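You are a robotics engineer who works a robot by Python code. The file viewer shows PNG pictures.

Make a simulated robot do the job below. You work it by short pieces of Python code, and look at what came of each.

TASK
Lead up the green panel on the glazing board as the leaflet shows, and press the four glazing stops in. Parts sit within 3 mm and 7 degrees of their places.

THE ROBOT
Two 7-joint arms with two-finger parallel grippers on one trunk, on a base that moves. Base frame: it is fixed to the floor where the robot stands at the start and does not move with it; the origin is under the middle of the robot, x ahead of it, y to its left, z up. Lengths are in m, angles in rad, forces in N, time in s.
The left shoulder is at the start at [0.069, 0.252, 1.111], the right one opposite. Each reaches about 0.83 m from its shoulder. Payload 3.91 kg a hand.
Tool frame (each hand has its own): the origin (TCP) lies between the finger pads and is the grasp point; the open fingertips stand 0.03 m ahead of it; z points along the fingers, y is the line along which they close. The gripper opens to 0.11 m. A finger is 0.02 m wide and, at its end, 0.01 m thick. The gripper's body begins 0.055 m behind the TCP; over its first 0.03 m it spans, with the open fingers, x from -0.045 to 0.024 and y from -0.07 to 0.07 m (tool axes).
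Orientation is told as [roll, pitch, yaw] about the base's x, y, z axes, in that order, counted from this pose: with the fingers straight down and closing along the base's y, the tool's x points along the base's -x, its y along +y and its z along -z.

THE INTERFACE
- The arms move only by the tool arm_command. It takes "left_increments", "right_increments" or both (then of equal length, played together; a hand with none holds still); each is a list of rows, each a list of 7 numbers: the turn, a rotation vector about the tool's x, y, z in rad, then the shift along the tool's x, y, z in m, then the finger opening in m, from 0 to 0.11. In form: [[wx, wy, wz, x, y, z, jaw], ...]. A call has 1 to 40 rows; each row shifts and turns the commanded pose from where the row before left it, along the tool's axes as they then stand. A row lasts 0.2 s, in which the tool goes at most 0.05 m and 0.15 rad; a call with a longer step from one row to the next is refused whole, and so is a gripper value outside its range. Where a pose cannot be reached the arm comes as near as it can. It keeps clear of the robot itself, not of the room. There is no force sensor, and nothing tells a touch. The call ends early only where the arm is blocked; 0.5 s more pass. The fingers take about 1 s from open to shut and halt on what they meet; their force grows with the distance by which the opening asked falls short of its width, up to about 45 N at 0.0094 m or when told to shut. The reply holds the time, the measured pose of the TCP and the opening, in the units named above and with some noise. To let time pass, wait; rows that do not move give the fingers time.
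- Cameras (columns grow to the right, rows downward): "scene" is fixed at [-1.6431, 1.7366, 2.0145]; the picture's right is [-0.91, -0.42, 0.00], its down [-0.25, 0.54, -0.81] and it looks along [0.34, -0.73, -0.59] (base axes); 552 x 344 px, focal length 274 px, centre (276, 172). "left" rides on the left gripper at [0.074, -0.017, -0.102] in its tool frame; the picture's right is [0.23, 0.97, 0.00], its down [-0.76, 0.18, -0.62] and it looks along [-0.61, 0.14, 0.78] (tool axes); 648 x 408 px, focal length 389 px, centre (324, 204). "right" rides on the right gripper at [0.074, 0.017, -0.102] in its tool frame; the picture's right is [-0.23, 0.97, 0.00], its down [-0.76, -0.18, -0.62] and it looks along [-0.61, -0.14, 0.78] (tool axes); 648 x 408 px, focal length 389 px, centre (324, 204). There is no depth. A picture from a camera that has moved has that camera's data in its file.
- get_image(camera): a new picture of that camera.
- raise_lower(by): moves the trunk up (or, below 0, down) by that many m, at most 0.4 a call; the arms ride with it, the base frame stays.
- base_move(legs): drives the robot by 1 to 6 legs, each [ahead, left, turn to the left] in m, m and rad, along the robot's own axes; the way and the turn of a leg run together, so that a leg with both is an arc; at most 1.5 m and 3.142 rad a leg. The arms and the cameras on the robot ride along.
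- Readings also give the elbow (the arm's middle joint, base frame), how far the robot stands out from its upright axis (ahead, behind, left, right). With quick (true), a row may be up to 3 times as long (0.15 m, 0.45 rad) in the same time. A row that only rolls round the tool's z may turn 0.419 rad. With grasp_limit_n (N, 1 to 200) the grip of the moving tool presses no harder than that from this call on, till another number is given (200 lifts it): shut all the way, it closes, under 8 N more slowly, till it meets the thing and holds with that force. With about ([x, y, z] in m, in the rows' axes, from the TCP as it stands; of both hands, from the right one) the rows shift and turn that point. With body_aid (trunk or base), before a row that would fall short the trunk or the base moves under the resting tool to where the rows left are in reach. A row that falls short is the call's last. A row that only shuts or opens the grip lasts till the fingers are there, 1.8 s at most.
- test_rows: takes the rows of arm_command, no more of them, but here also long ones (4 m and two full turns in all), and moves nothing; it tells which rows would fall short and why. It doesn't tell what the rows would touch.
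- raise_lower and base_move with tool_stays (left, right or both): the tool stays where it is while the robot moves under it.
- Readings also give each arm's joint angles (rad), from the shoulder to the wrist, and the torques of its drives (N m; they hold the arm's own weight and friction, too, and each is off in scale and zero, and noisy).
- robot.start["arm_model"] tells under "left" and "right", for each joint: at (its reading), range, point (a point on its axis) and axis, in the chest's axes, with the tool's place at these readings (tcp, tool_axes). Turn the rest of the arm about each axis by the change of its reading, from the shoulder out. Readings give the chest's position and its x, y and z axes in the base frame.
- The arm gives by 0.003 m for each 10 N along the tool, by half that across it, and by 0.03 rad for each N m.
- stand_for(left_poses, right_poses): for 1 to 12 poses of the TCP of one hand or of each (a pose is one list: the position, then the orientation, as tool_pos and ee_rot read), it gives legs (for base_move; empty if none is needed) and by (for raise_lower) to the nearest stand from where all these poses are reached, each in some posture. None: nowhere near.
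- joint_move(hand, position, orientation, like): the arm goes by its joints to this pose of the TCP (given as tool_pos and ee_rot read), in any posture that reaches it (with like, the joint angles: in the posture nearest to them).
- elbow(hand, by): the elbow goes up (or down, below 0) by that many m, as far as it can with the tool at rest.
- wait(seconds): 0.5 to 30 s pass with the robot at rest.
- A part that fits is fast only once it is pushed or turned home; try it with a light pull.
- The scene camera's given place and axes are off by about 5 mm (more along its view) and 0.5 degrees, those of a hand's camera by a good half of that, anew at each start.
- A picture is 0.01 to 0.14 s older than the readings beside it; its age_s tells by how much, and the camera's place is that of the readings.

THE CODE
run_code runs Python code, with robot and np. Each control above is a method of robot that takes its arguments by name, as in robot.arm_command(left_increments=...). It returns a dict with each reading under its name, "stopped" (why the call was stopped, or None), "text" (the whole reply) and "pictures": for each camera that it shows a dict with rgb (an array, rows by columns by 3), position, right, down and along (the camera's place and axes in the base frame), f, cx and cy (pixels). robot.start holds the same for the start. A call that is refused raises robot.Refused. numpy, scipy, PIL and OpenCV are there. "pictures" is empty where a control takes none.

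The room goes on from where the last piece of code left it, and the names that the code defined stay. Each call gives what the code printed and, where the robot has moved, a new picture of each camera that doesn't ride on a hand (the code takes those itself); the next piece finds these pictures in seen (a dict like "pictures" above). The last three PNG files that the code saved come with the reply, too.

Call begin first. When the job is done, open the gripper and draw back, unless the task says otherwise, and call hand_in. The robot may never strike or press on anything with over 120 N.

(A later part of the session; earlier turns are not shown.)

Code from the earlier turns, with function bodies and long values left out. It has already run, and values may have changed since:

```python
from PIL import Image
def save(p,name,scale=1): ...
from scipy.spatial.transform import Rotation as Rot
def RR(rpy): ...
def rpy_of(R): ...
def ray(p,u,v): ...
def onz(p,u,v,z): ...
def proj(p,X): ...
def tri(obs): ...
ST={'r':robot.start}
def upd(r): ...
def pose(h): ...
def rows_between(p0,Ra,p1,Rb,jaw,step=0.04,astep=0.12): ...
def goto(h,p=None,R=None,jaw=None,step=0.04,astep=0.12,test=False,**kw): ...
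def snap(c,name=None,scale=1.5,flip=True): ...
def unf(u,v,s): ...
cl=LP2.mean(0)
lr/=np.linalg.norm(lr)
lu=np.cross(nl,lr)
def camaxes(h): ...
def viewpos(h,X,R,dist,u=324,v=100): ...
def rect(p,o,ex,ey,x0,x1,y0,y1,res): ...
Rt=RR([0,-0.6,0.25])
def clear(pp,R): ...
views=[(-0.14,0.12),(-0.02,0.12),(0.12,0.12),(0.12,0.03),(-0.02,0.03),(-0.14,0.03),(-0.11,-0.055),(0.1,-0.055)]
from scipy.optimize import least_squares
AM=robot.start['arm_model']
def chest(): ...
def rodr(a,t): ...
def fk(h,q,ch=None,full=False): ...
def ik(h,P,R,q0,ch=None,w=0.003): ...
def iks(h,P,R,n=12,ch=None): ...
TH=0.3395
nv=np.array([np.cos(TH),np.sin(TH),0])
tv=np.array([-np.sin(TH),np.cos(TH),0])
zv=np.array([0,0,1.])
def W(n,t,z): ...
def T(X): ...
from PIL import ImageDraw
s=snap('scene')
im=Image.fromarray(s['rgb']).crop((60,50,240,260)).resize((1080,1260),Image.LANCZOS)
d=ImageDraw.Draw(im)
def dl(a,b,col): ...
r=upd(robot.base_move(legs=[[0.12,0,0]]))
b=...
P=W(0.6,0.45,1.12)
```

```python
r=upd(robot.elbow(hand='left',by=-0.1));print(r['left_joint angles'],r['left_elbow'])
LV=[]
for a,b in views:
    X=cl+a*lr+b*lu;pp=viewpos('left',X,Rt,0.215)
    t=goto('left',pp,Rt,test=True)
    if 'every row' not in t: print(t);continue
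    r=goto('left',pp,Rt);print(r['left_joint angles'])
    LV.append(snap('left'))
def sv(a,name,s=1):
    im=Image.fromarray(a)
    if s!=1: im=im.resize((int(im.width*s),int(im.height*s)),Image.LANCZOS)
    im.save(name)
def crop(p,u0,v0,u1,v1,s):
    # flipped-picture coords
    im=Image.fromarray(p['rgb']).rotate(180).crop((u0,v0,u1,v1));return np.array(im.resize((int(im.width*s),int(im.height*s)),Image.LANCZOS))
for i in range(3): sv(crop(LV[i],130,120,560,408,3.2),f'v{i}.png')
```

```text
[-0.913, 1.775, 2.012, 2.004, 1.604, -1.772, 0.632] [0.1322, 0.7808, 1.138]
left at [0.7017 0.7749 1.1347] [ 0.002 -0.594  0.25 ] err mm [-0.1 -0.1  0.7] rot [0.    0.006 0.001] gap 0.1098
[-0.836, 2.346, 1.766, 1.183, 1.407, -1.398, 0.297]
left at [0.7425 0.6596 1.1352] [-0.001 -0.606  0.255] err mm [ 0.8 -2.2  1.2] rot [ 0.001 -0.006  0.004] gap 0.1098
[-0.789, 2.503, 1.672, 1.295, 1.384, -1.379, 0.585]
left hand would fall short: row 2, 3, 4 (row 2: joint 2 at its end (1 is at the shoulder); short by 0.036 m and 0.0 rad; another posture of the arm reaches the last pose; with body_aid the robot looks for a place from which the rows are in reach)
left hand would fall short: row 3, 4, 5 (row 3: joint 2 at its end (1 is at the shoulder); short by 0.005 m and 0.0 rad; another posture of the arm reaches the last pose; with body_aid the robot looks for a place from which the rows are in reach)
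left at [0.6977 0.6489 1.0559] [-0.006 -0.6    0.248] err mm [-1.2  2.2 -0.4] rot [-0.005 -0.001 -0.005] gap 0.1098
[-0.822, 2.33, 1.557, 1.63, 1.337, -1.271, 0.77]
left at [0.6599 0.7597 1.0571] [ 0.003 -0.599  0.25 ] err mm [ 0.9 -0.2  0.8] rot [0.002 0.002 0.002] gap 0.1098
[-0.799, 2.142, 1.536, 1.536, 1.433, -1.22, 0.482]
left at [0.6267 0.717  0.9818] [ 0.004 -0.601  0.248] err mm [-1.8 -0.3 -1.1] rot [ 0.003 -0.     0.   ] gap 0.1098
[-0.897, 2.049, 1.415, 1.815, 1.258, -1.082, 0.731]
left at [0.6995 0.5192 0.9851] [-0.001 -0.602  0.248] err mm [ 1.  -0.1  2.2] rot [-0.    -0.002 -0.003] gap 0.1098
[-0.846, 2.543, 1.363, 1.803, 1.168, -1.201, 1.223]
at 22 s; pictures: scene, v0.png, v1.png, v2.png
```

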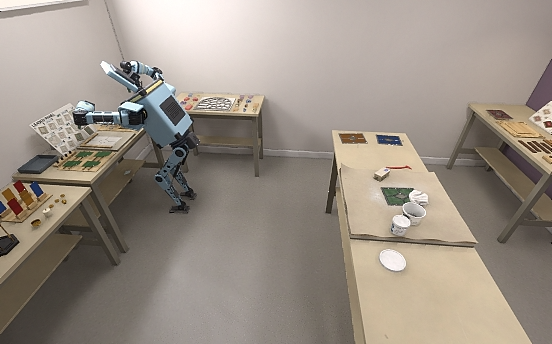

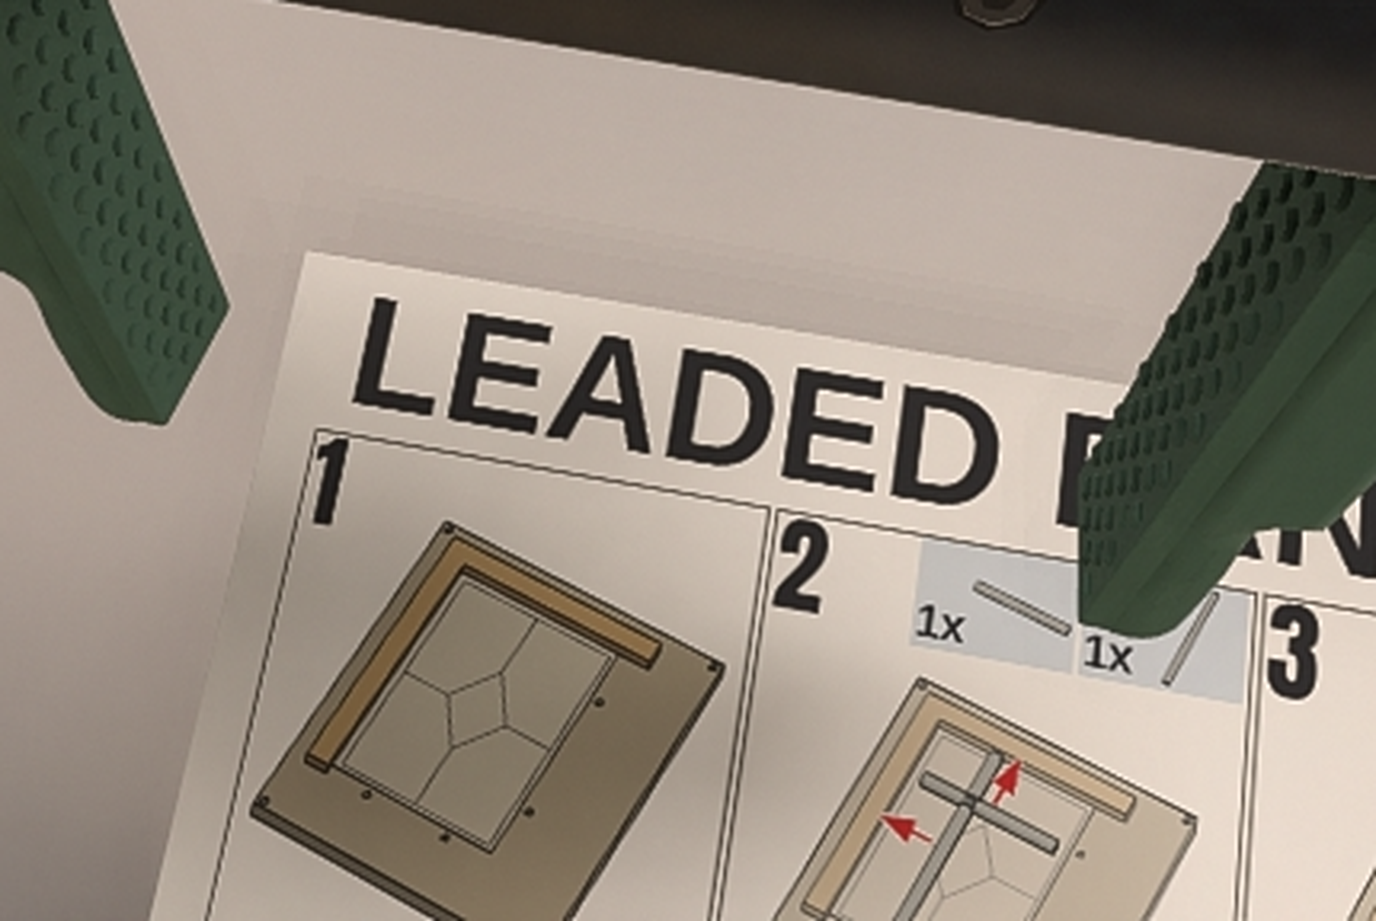

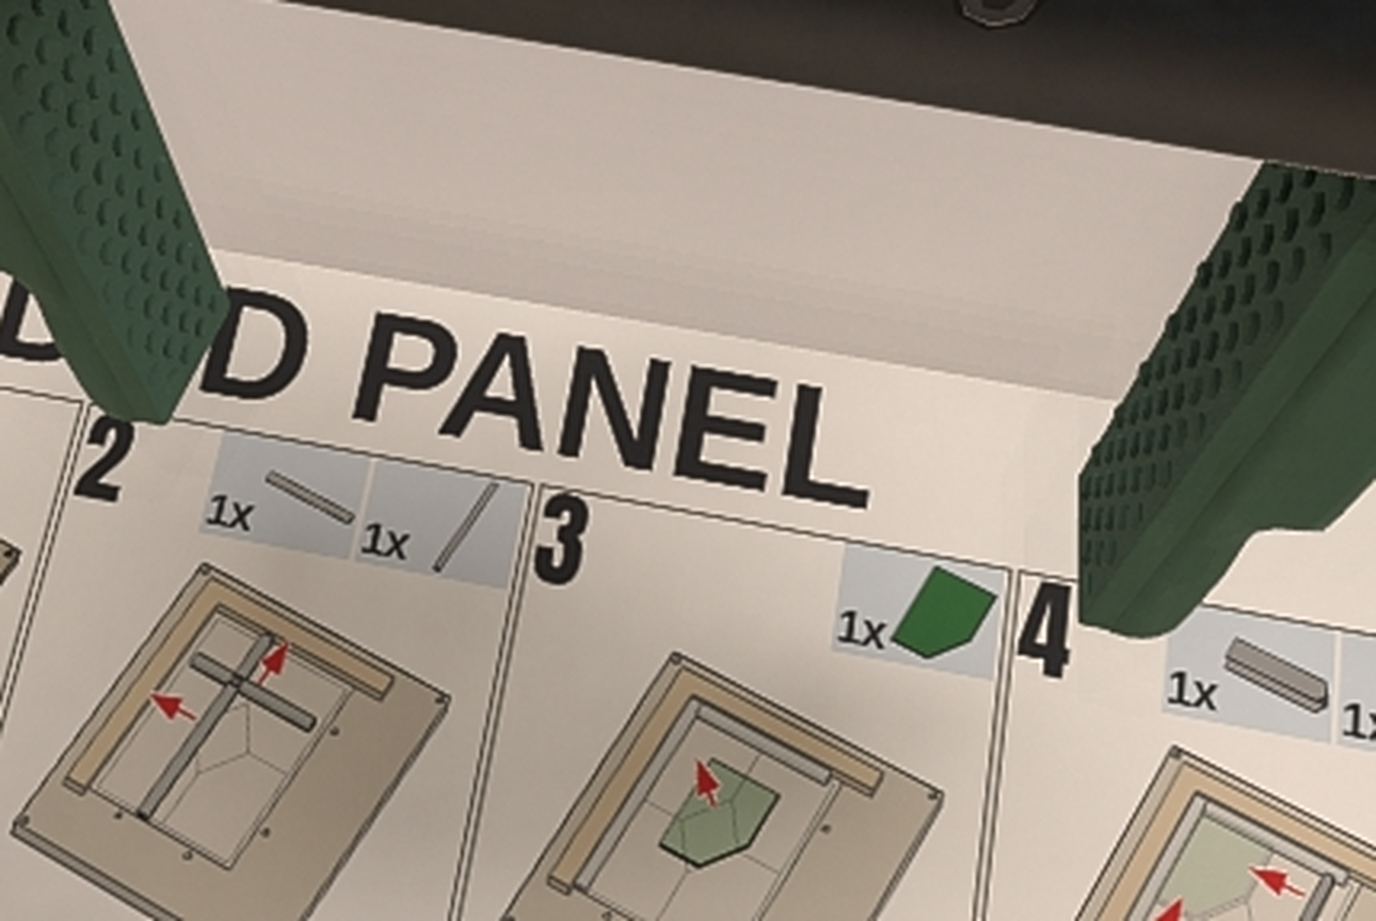

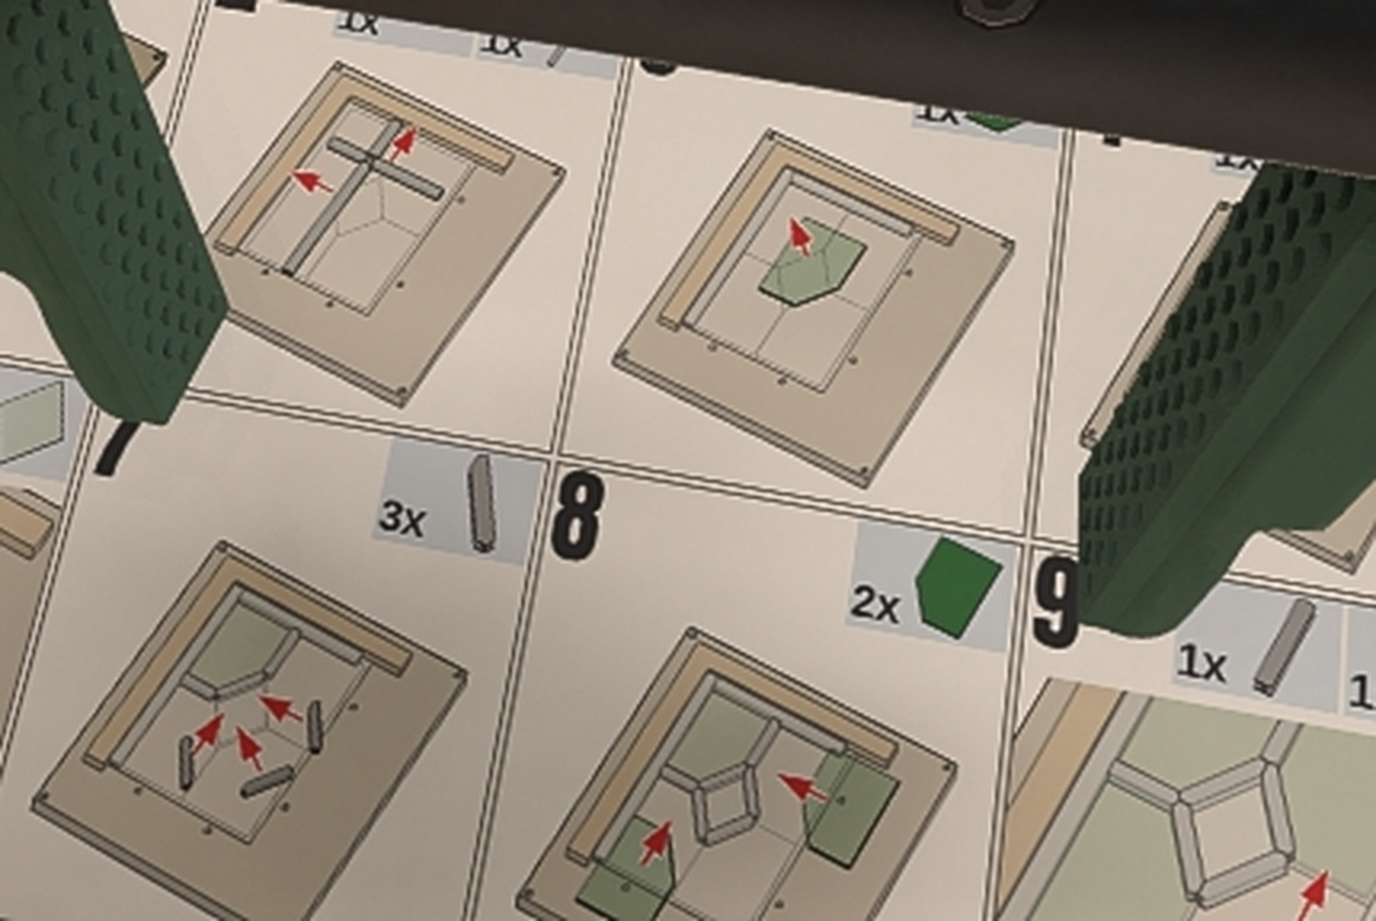

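```python
for i in range(3): sv(crop(LV[i+3],130,120,560,408,3.2),f'v{i}.png')
```

```text
at 22 s; pictures: v0.png, v1.png, v2.png
```

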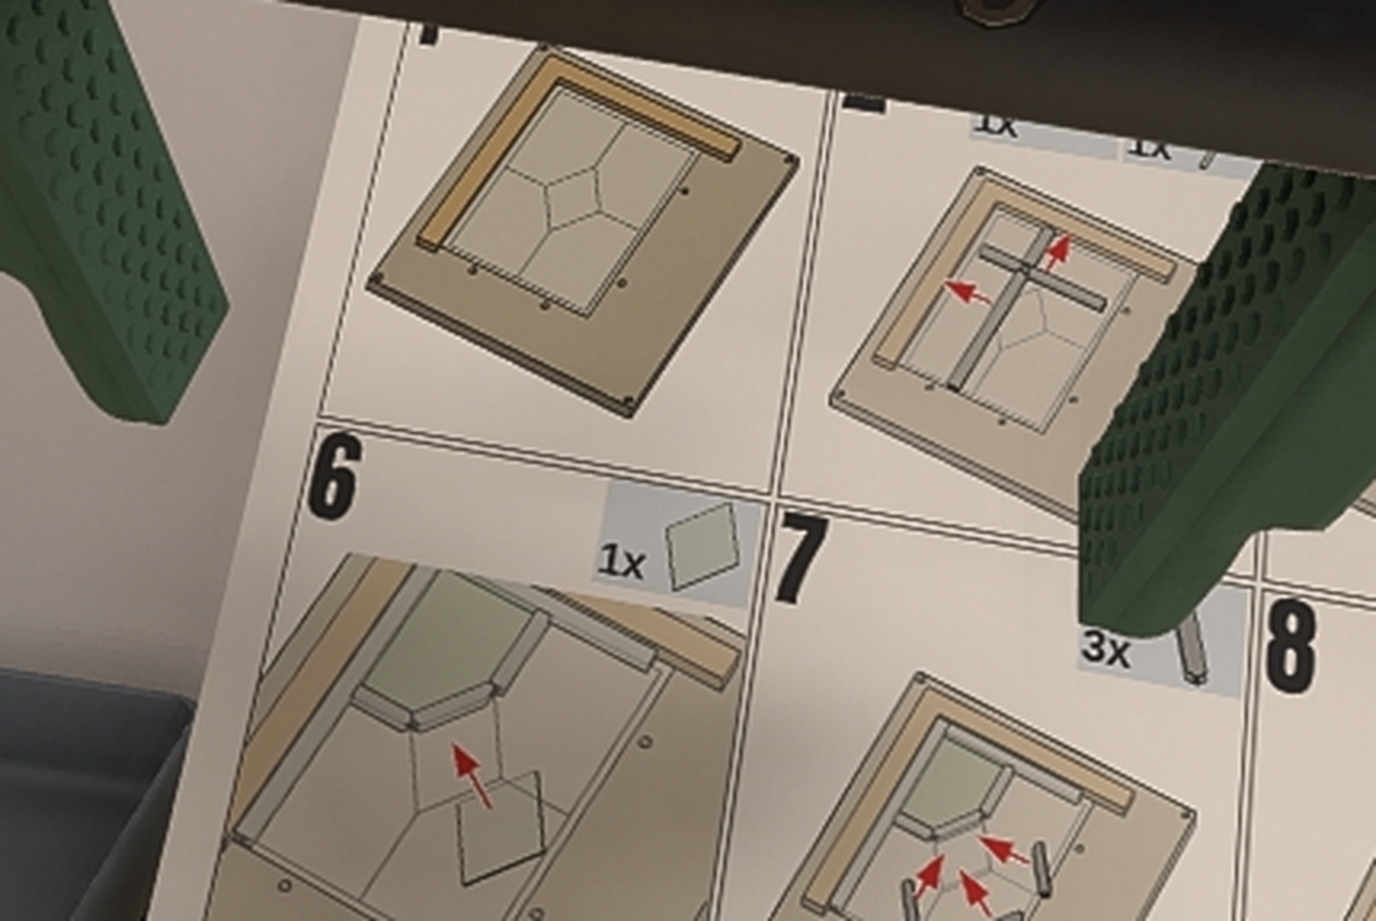

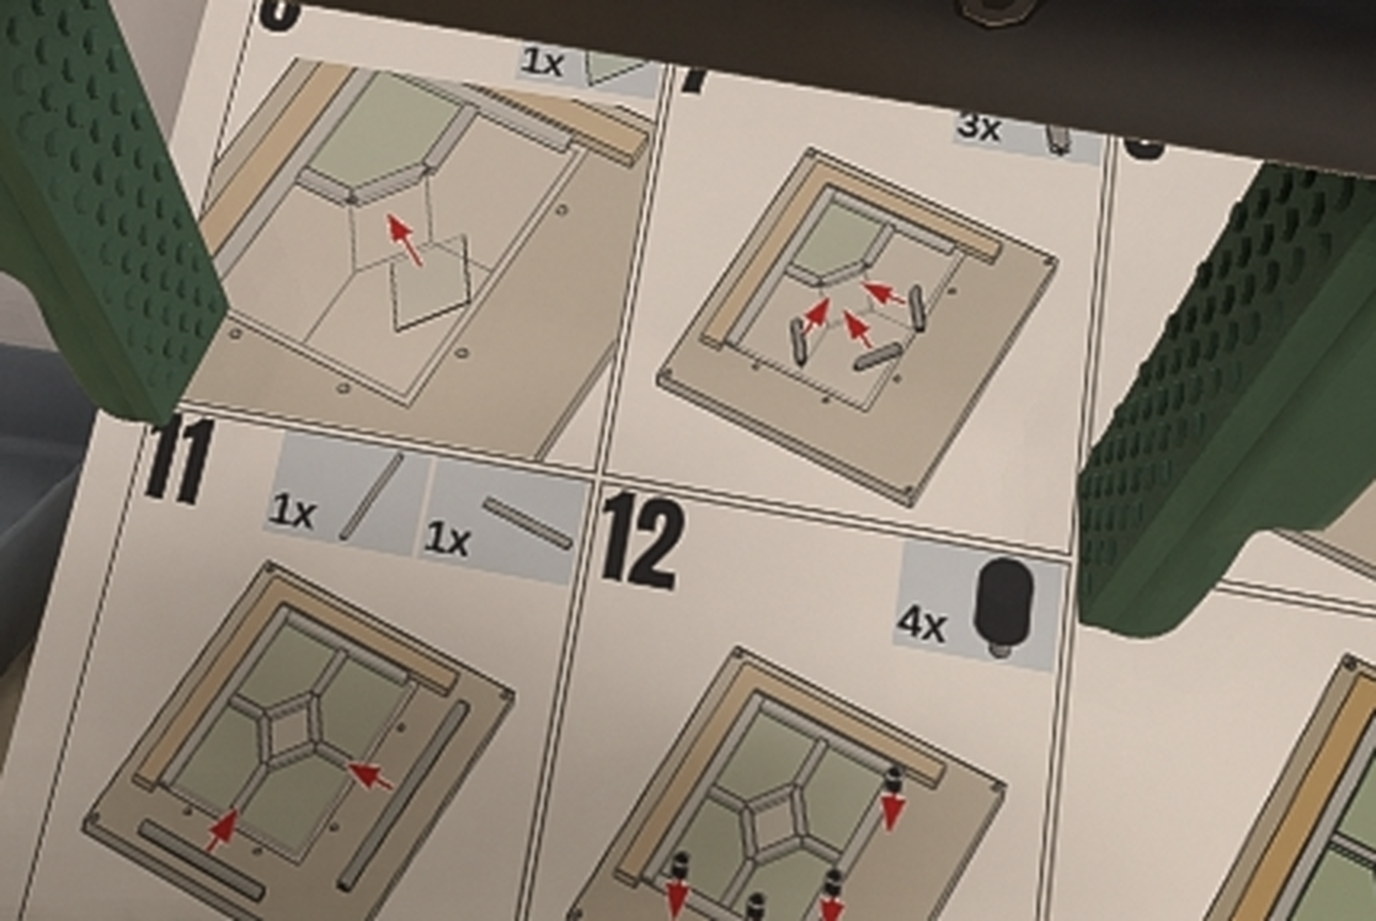

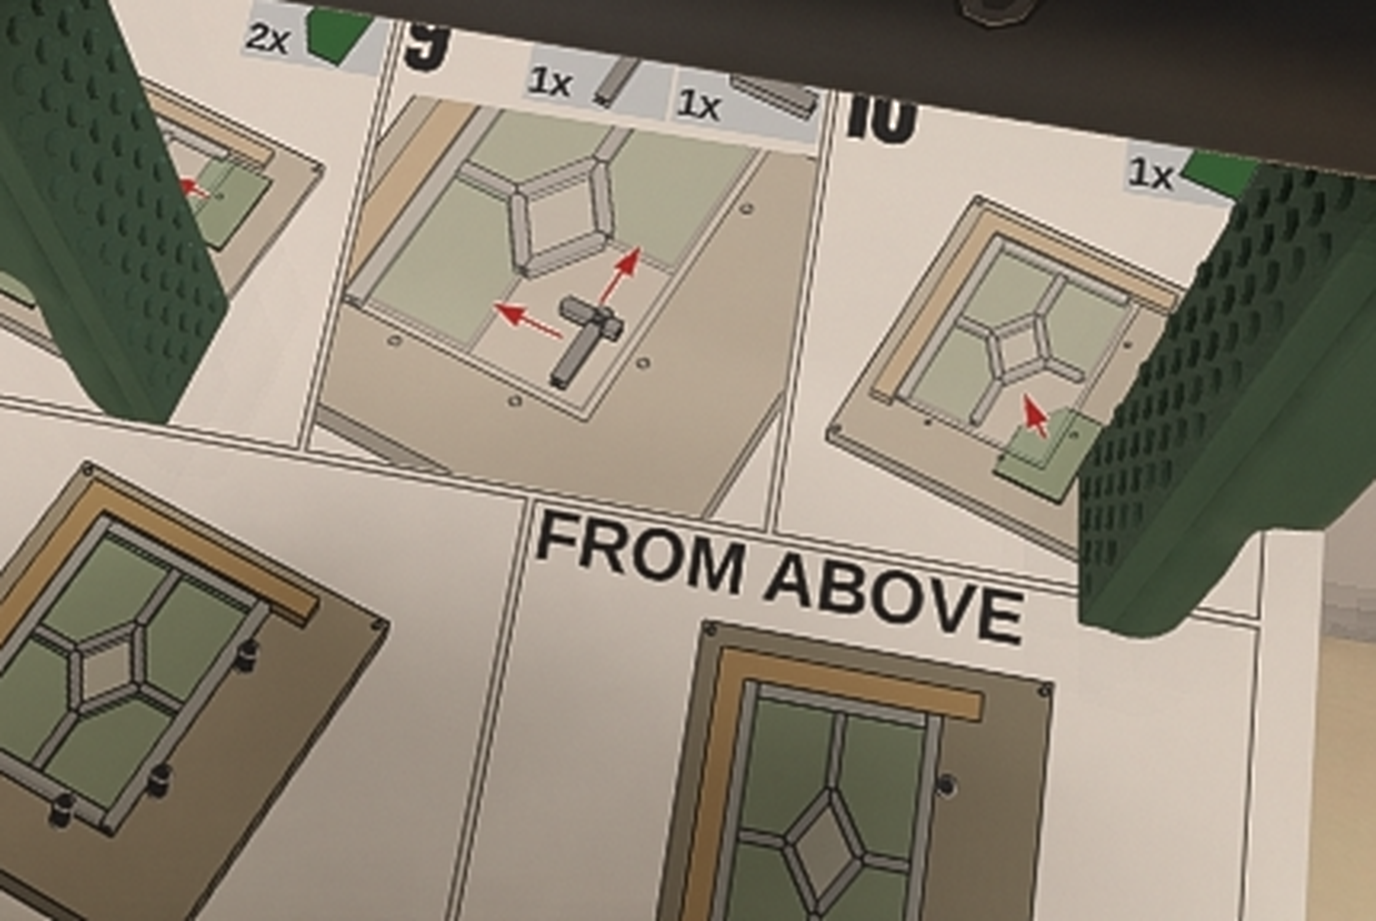

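```python
P=W(0.62,0.42,1.12);Rd=RR([0,0,TH])
goto('left',W(0.68,0.42,1.12),RR([0,-0.3,TH]))
goto('left',P,Rd)
print(ST['r']['left_joint angles'])
for q,m in iks('left',P,Rd,20): print('  ',q.round(2),round(m,2),T(fk('left',q,full=True)[2][3]).round(2))
```

```text
left at [0.5018 0.6209 1.1176] [ 0.    -0.298  0.337] err mm [ 0.5 -1.6 -2.4] rot [-0.001  0.002 -0.002] gap 0.1098
left at [0.4454 0.6022 1.1213] [-0.002  0.     0.347] err mm [ 0.7 -0.3  1.3] rot [-0.002 -0.001  0.007] gap 0.1098
[-0.475, 2.047, 1.501, 2.054, 2.04, -1.845, 1.023]
   [ 0.05  2.16  0.84  2.06 -0.97  1.57 -2.28] 0.41 [0.4  0.64 1.29]
   [ 2.5   1.1  -1.45  2.06  2.   -1.91  1.05] 0.1 [0.45 0.65 1.2 ]
   [ 2.5   1.1  -1.45  2.06 -1.14  1.91 -2.09] 0.1 [0.45 0.65 1.2 ]
at 25 s; pictures: scene
```

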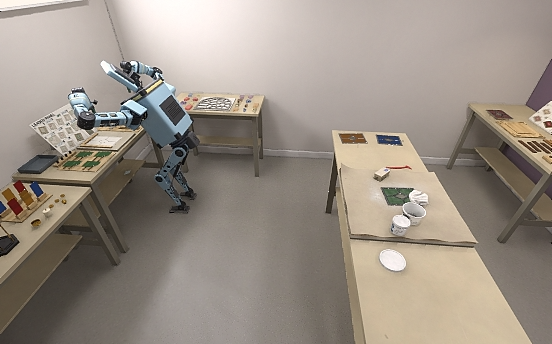

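```python
try:
    r=upd(robot.joint_move(hand='left',position=[float(x) for x in P],orientation=[0,0,TH],like=[2.5,1.1,-1.45,2.06,2.0,-1.91,1.05]))
    print(r['text'])
except robot.Refused as e: print(e)
LV2=[]
for a,b in [(0.12,0.08),(0.13,-0.085)]:
    X=cl+a*lr+b*lu;pp=viewpos('left',X,Rt,0.215);print(clear(pp,Rt))
    t=goto('left',pp,Rt,test=True)
    if 'every row' not in t: print(t);continue
    r=goto('left',pp,Rt);print(r['left_joint angles'])
    LV2.append(snap('left'))
for i in range(len(LV2)): sv(crop(LV2[i],130,120,560,408,3.2),f'v{i}.png')
```

```text
t: 31.7
left_tool_pos: [0.4459, 0.6038, 1.1202]
left_ee_rot: [-0.001, -0.001, 0.341]
left_finger_gap: 0.1098
left_joint angles: [2.532, 1.094, -1.48, 2.058, 2.012, -1.901, 1.052]
left_joint torques: [10.02, -4.0, 5.16, -2.23, 0.05, -0.23, -0.04]
left_elbow: [0.2106, 0.7713, 1.2001]
right_tool_pos: [0.6044, 0.0447, 1.1529]
right_ee_rot: [0.004, -0.005, 0.339]
right_finger_gap: 0.1098
right_joint angles: [2.522, 1.054, -1.314, 2.103, -1.012, 1.984, -1.943]
right_joint torques: [8.1, -5.51, 8.37, -4.74, 0.06, -0.11, 0.38]
right_elbow: [0.5697, -0.229, 1.2044]
trunk travel left (down, up): [-0.38, 0.135]
robot x, y, heading: [0.1697, 0.1926, 0.339]
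stands out: [0.444, 0.298, 0.602, 0.598]
chest position: [0.2204, 0.2066, 1.1256]
chest axes: [[0.828, 0.2922, -0.4786], [-0.3327, 0.943, 0.0001], [0.4514, 0.1592, 0.878]]
(np.float64(0.053), np.float64(1.069))
left at [0.7681 0.522  1.0991] [ 0.001 -0.598  0.249] err mm [-1.2 -1.1 -0.4] rot [ 0.     0.002 -0.   ] gap 0.1098
[2.337, 0.419, -1.564, 1.382, 1.326, -1.353, 0.908]
(np.float64(0.053), np.float64(0.927))
left at [0.6938 0.4863 0.9575] [ 0.001 -0.602  0.252] err mm [-0.4  0.3  0.5] rot [ 0.001 -0.002  0.003] gap 0.1098
[2.19, 0.552, -1.689, 1.845, 1.065, -1.292, 1.306]
at 35 s; pictures: scene, v0.png, v1.png
```

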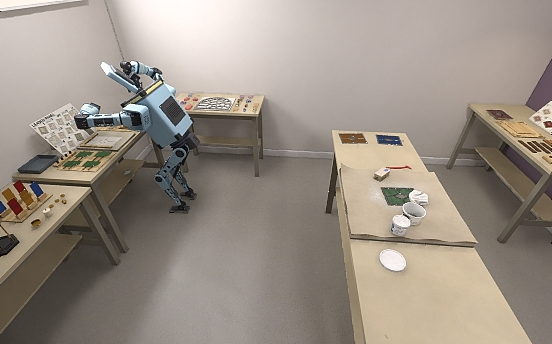

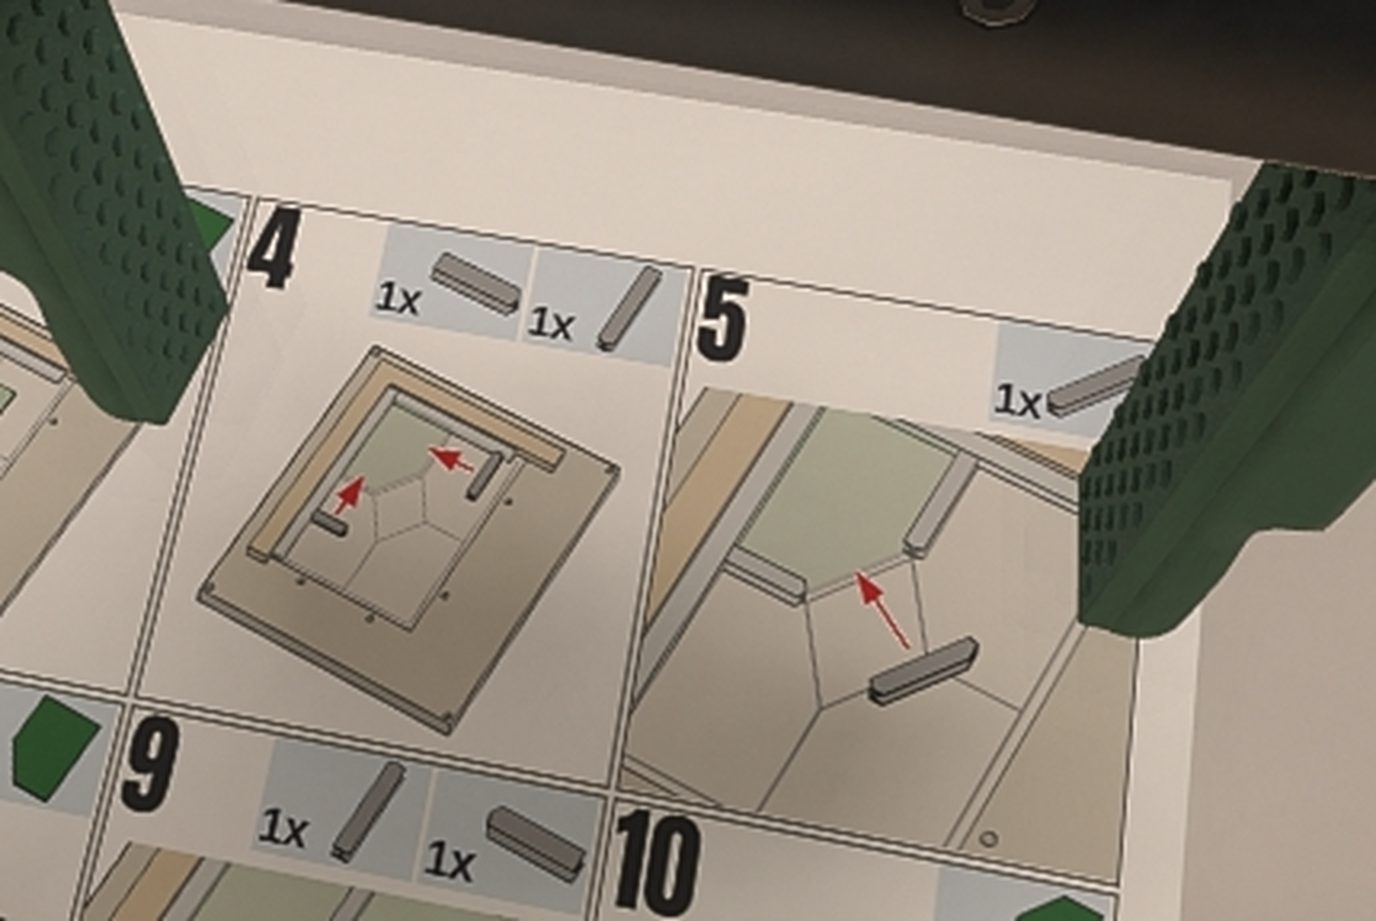

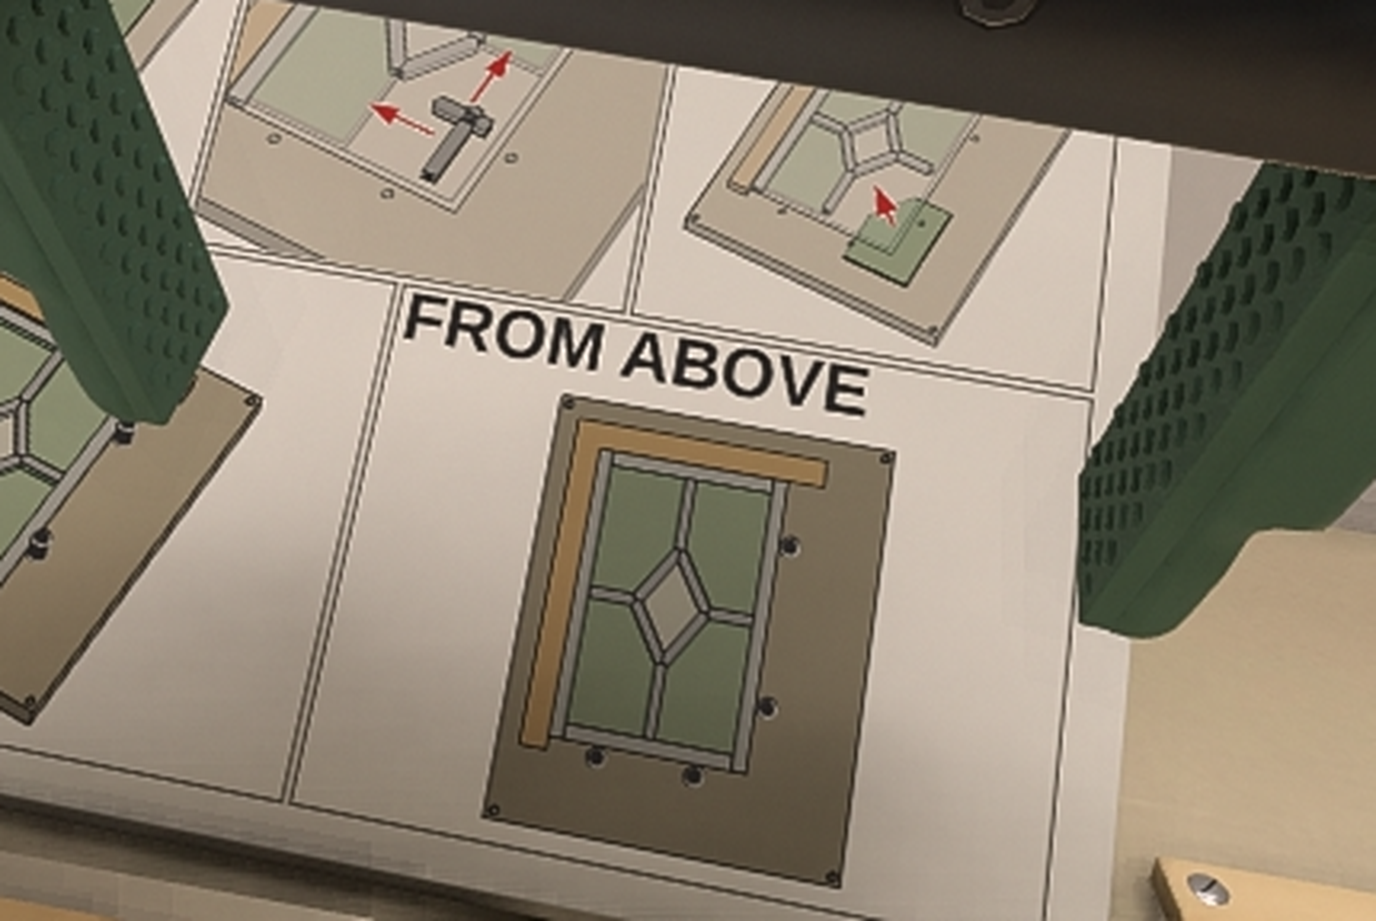

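```python
Rs=RR([0,0.25,TH-0.15])
goto('left',W(0.7,0.3,1.05),RR([0,-0.2,TH]))
SV={}
for name,(n,t) in {'board':(0.66,0.29),'glass':(0.66,0.58),'leads':(0.66,0.04)}.items():
    pp=viewpos('left',W(n,t,0.86),Rs,0.36,v=120)
    tt=goto('left',pp,Rs,test=True)
    print(T(pp),tt)
    if 'every row' not in tt: continue
    r=goto('left',pp,Rs);print(r['left_joint angles'])
    SV[name]=snap('left',name+'.png',2)
```

```text
left at [0.5614 0.5162 1.0489] [-0.003 -0.203  0.334] err mm [ 1.3  0.2 -1.1] rot [-0.002 -0.004 -0.006] gap 0.1098
[0.6329 0.2747 1.0939] every row is in reach
left at [0.5059 0.4685 1.0938] [-0.003  0.255  0.189] err mm [ 0.6 -1.3 -0.1] rot [-0.004  0.004  0.   ] gap 0.1098
[2.442, 0.63, -1.525, 1.855, 2.173, -1.841, 1.164]
[0.6329 0.5647 1.0939] every row is in reach
left at [0.4082 0.743  1.095 ] [0.005 0.249 0.192] err mm [-0.5 -0.2  1.1] rot [ 0.005 -0.     0.001] gap 0.1098
[2.904, 1.21, -2.093, 1.751, 1.974, -2.018, 0.38]
[0.6329 0.0247 1.0939] every row is in reach
left at [0.5891 0.2349 1.0955] [-0.002  0.249  0.189] err mm [0.6 0.8 1.6] rot [-0.002 -0.001 -0.   ] gap 0.1098
[2.606, -0.099, -1.723, 1.276, 2.363, -1.639, 1.183]
at 44 s; pictures: scene, board.png, glass.png, leads.png
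```

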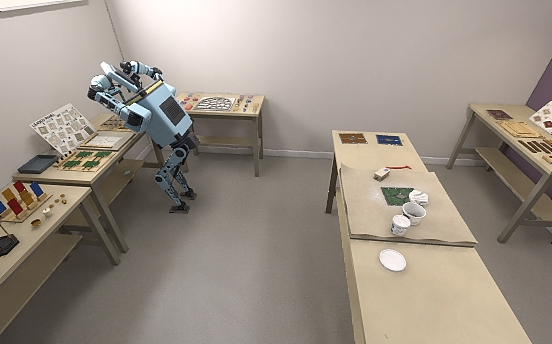

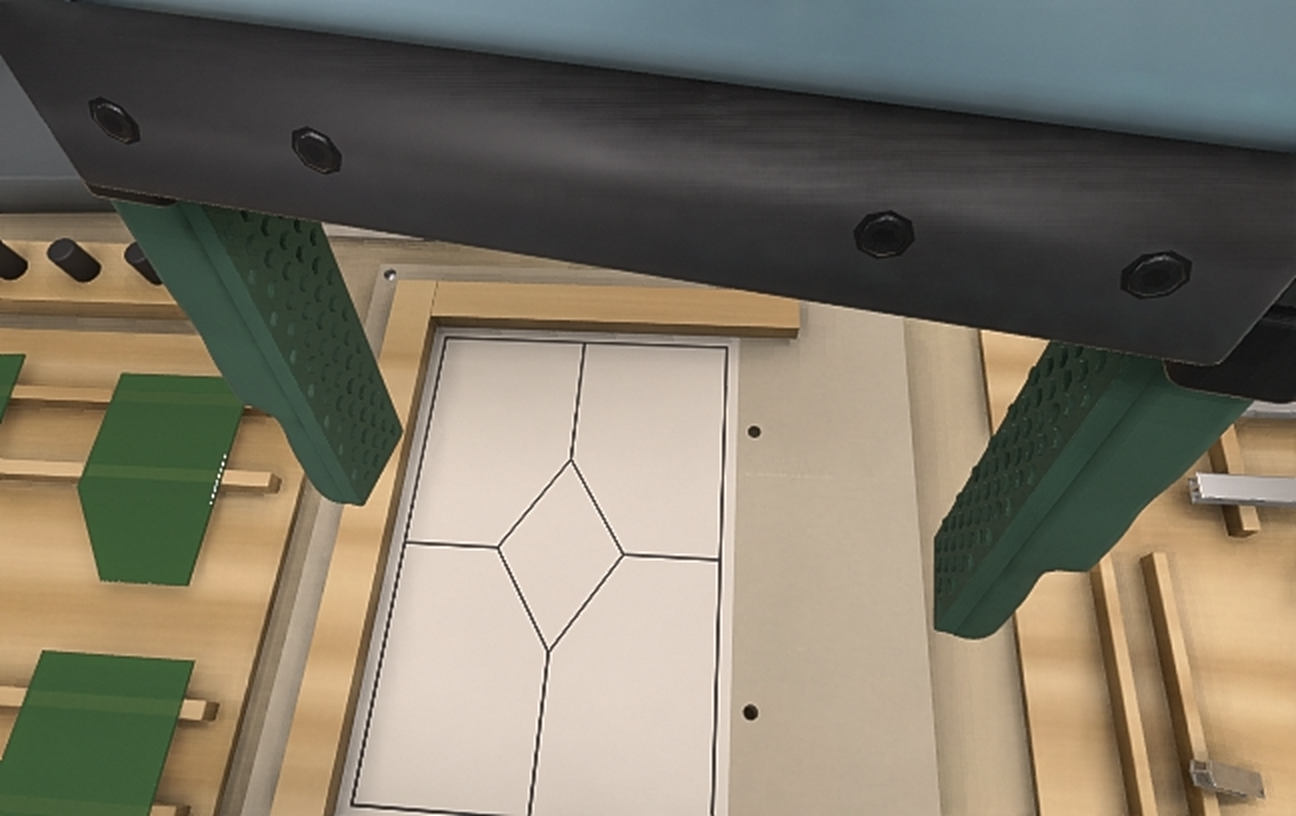

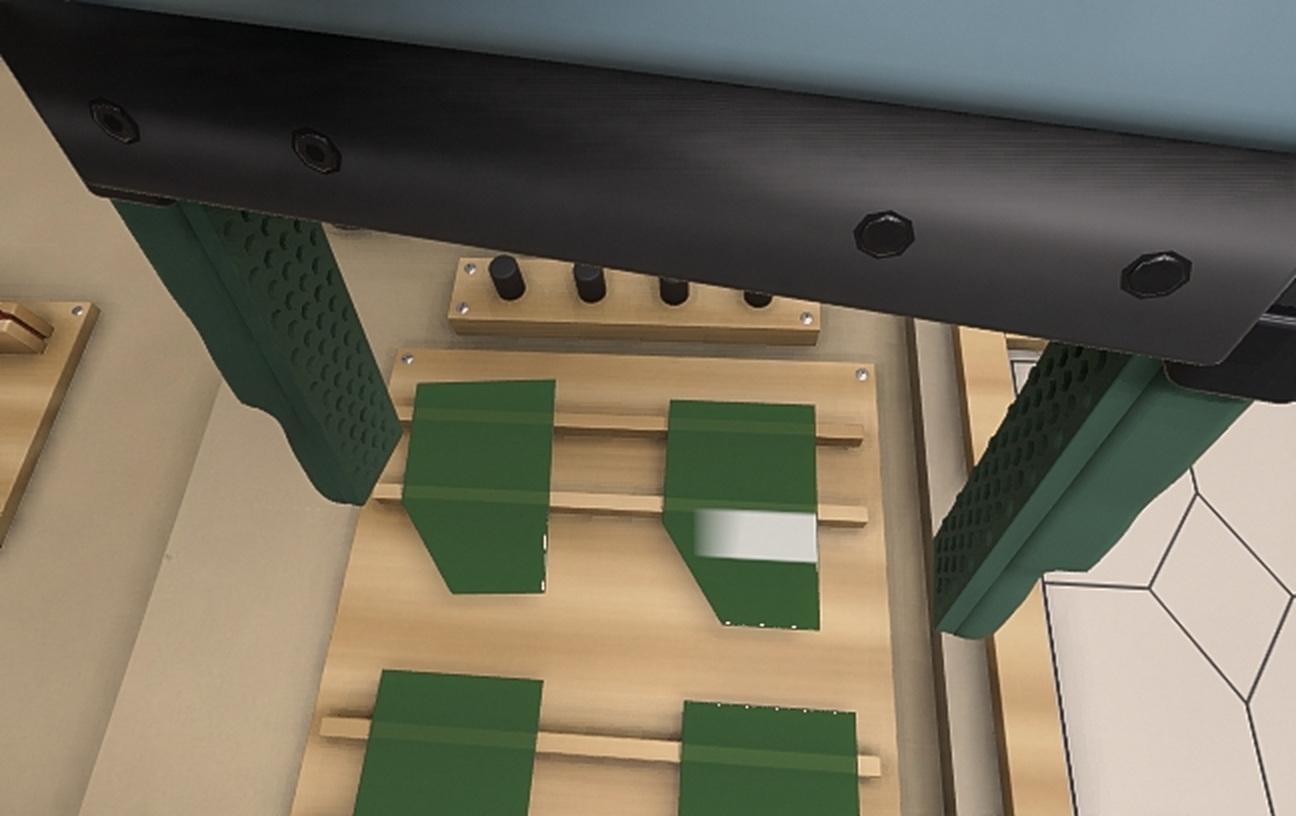

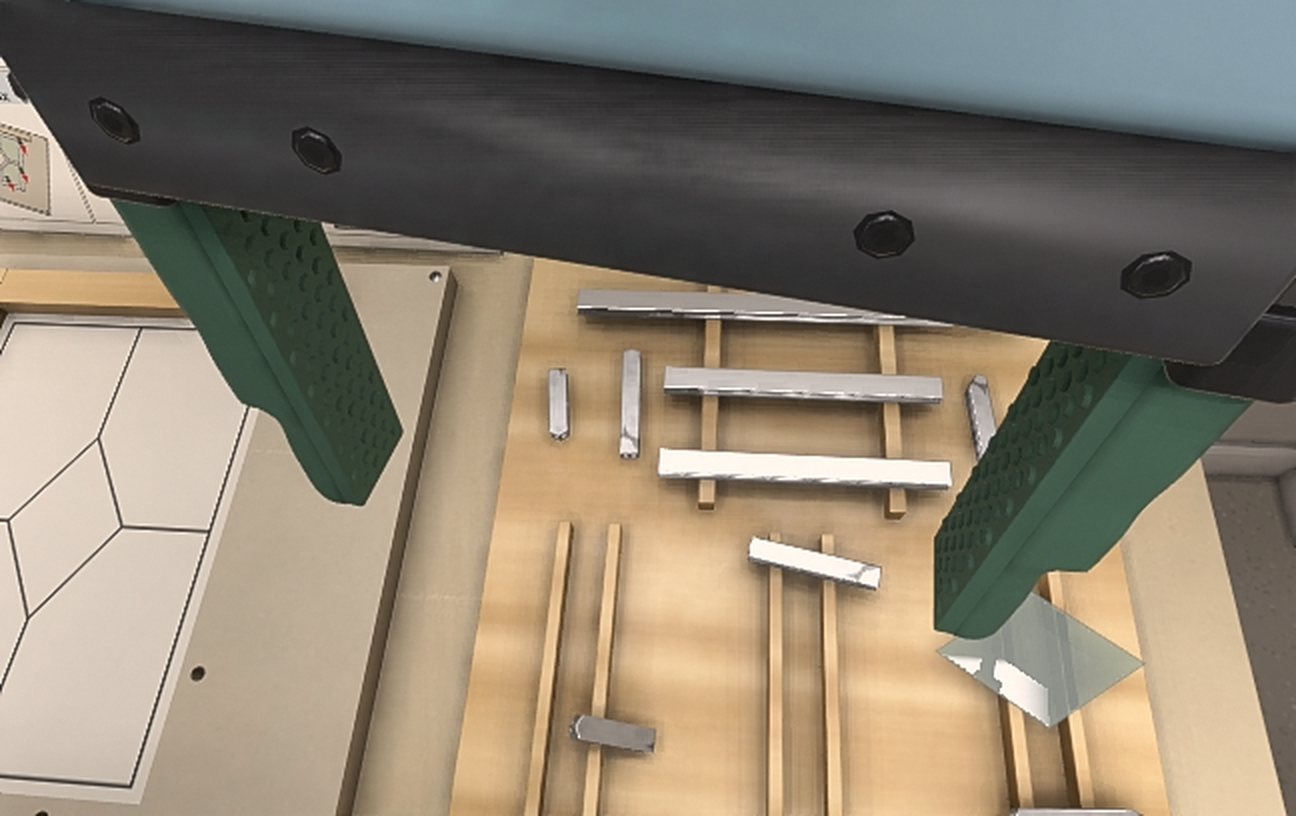

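```python
for name,(n,t) in {'leads2':(0.52,0.02),'leads3':(0.76,0.04),'glass2':(0.54,0.55)}.items():
    Rv=RR([0,0.25 if n<0.7 else 0.0,TH-0.15])
    pp=viewpos('left',W(n,t,0.86),Rv,0.33,v=120)
    tt=goto('left',pp,Rv,test=True)
    print(T(pp),tt)
    if 'every row' not in tt: continue
    r=goto('left',pp,Rv);print(r['left_joint angles'])
    SV[name]=snap('left',name+'.png',2)
```

```text
[0.4992 0.0068 1.0647] every row is in reach
left at [0.4702 0.1725 1.0661] [-0.002  0.248  0.191] err mm [ 1.8 -0.2  1.4] rot [-0.002 -0.002  0.002] gap 0.1098
[2.585, -0.113, -1.571, 1.688, 2.316, -1.449, 1.593]
[0.6897 0.0343 1.0537] every row is in reach
left at [0.6375 0.264  1.0512] [0.001 0.002 0.192] err mm [-1.4  2.  -2.5] rot [0.001 0.002 0.002] gap 0.1098
[2.513, -0.037, -1.717, 1.365, 2.033, -1.515, 1.206]
[0.5192 0.5368 1.0647] left hand would fall short: row 14 (row 14: joint 1, 6 at its end (1 is at the shoulder); short by 0.03 m and 0.017 rad; another posture of the arm reaches the last pose; with body_aid the robot looks for a place from which the rows are in reach)
at 46 s; pictures: scene, leads2.png, leads3.png
```

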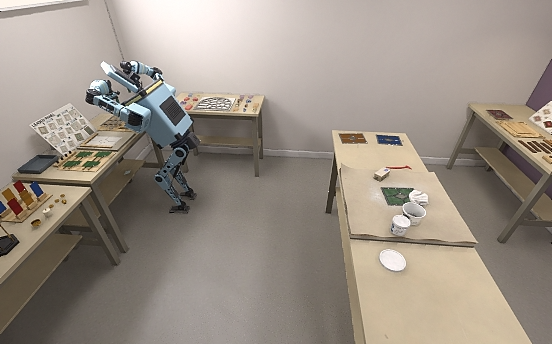

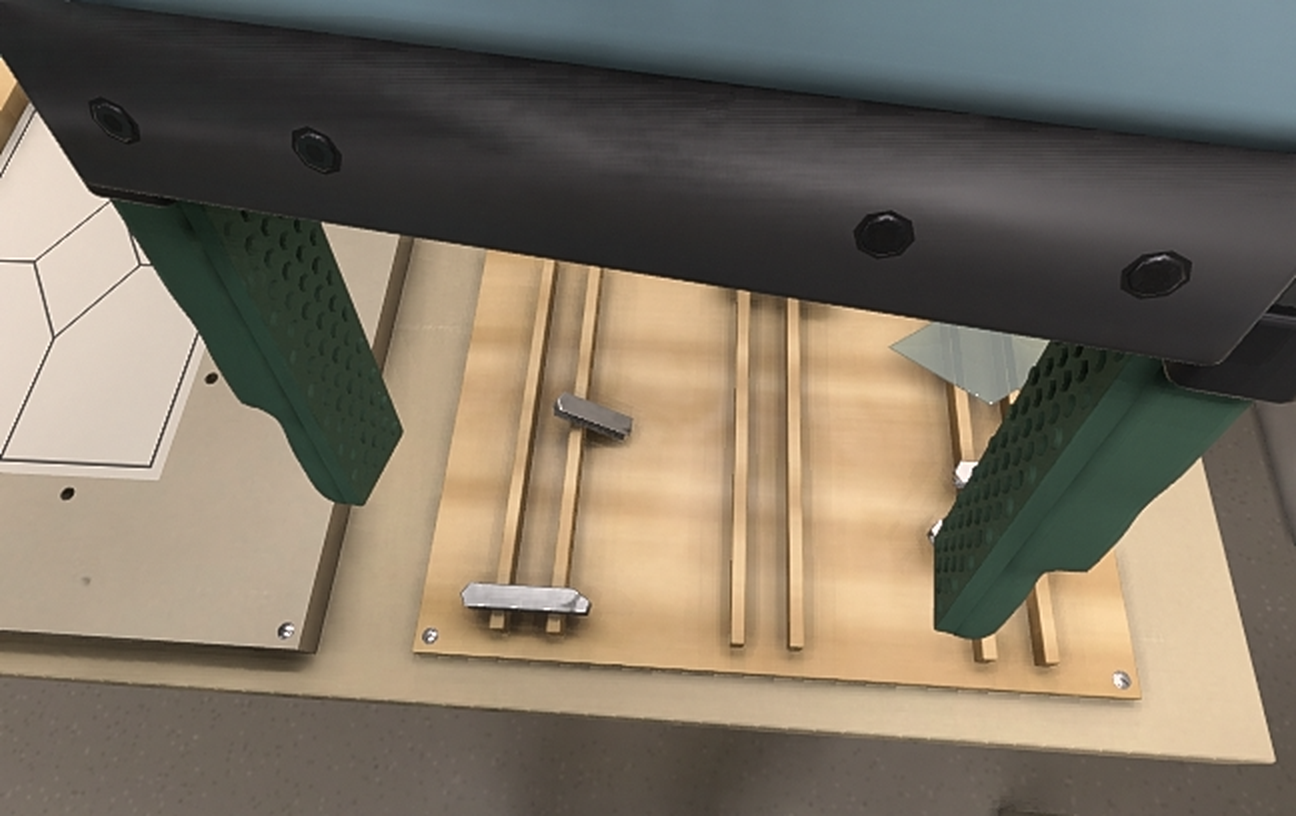

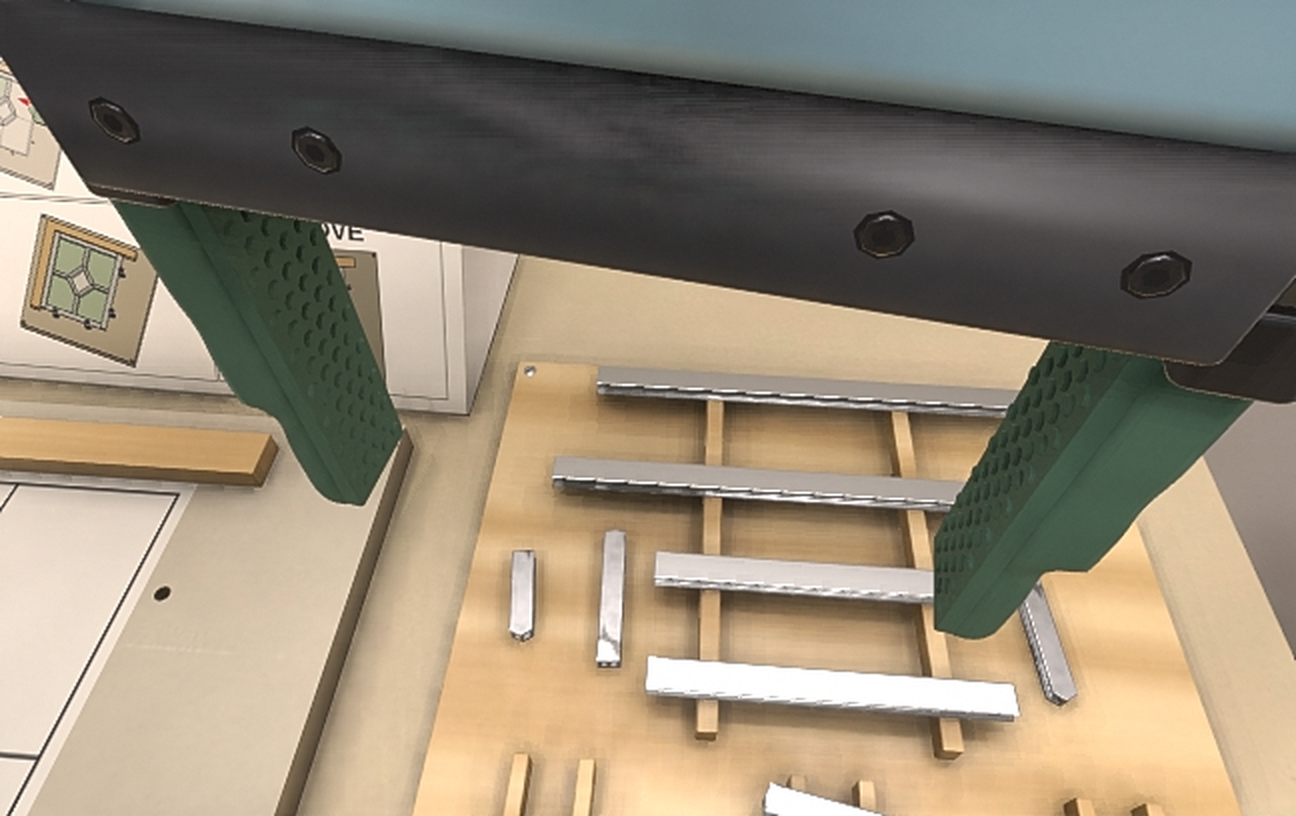

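```python
ps=[robot.get_image(camera='left') for i in range(5)]
print(ps[0].keys())
for x in ps: p=x['pictures']['left'];print(p['position'],p['along'],p['right'])
for i in range(3):
    r=robot.wait(seconds=0.5);print(r['left_tool_pos'],r['left_ee_rot'],r['left_joint angles'],r['left_finger_gap'])
p=SV['board']
for u,v in [(446,337),(727,348),(352,805),(571,460),(498,548),(624,554),(548,651),(754,432),(750,712)]:
    print(T(onz(p,*unf(u,v,2),0.86)))
print(T(tri([(SV['board'],*unf(750,712,2)),(SV['leads'],*unf(197,673,2)),(SV['leads2'],*unf(211,378,2))])[0]))
print(T(tri([(SV['board'],*unf(548,651,2)),(SV['leads'],*unf(28,616,2)),(SV['glass'],*unf(1248,703,2))])[0]))
```

```text
dict_keys(['stopped', 'text', 'taken', 'pictures'])
[0.5698 0.2333 1.1551] [ 0.5665  0.2538 -0.784 ] [-0.4085  0.9128  0.0004]
[0.5698 0.2333 1.1551] [ 0.5665  0.2538 -0.784 ] [-0.4085  0.9128  0.0004]
[0.5698 0.2333 1.1551] [ 0.5665  0.2538 -0.784 ] [-0.4085  0.9128  0.0004]
[0.5698 0.2333 1.1551] [ 0.5665  0.2538 -0.784 ] [-0.4085  0.9128  0.0004]
[0.5698 0.2333 1.1551] [ 0.5665  0.2538 -0.784 ] [-0.4085  0.9128  0.0004]
[0.6374, 0.264, 1.0513] [0.001, 0.002, 0.192] [2.513, -0.037, -1.716, 1.367, 2.033, -1.513, 1.208] 0.1098
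[0.6374, 0.2639, 1.0513] [0.001, 0.002, 0.192] [2.513, -0.037, -1.716, 1.367, 2.033, -1.513, 1.208] 0.1098
[0.6374, 0.2639, 1.0513] [0.001, 0.002, 0.192] [2.513, -0.037, -1.716, 1.367, 2.033, -1.513, 1.208] 0.1098
[0.7788 0.4021 0.86  ]
[0.7783 0.2546 0.86  ]
[0.5583 0.4019 0.86  ]
[0.7135 0.3281 0.86  ]
[0.6684 0.3573 0.86  ]
[0.669  0.2984 0.86  ]
[0.6241 0.3282 0.86  ]
[0.7324 0.2402 0.86  ]
[0.6052 0.2398 0.86  ]
[0.607  0.2396 0.8589]
[0.6254 0.33   0.857 ]
at 48 s; pictures: scene
```

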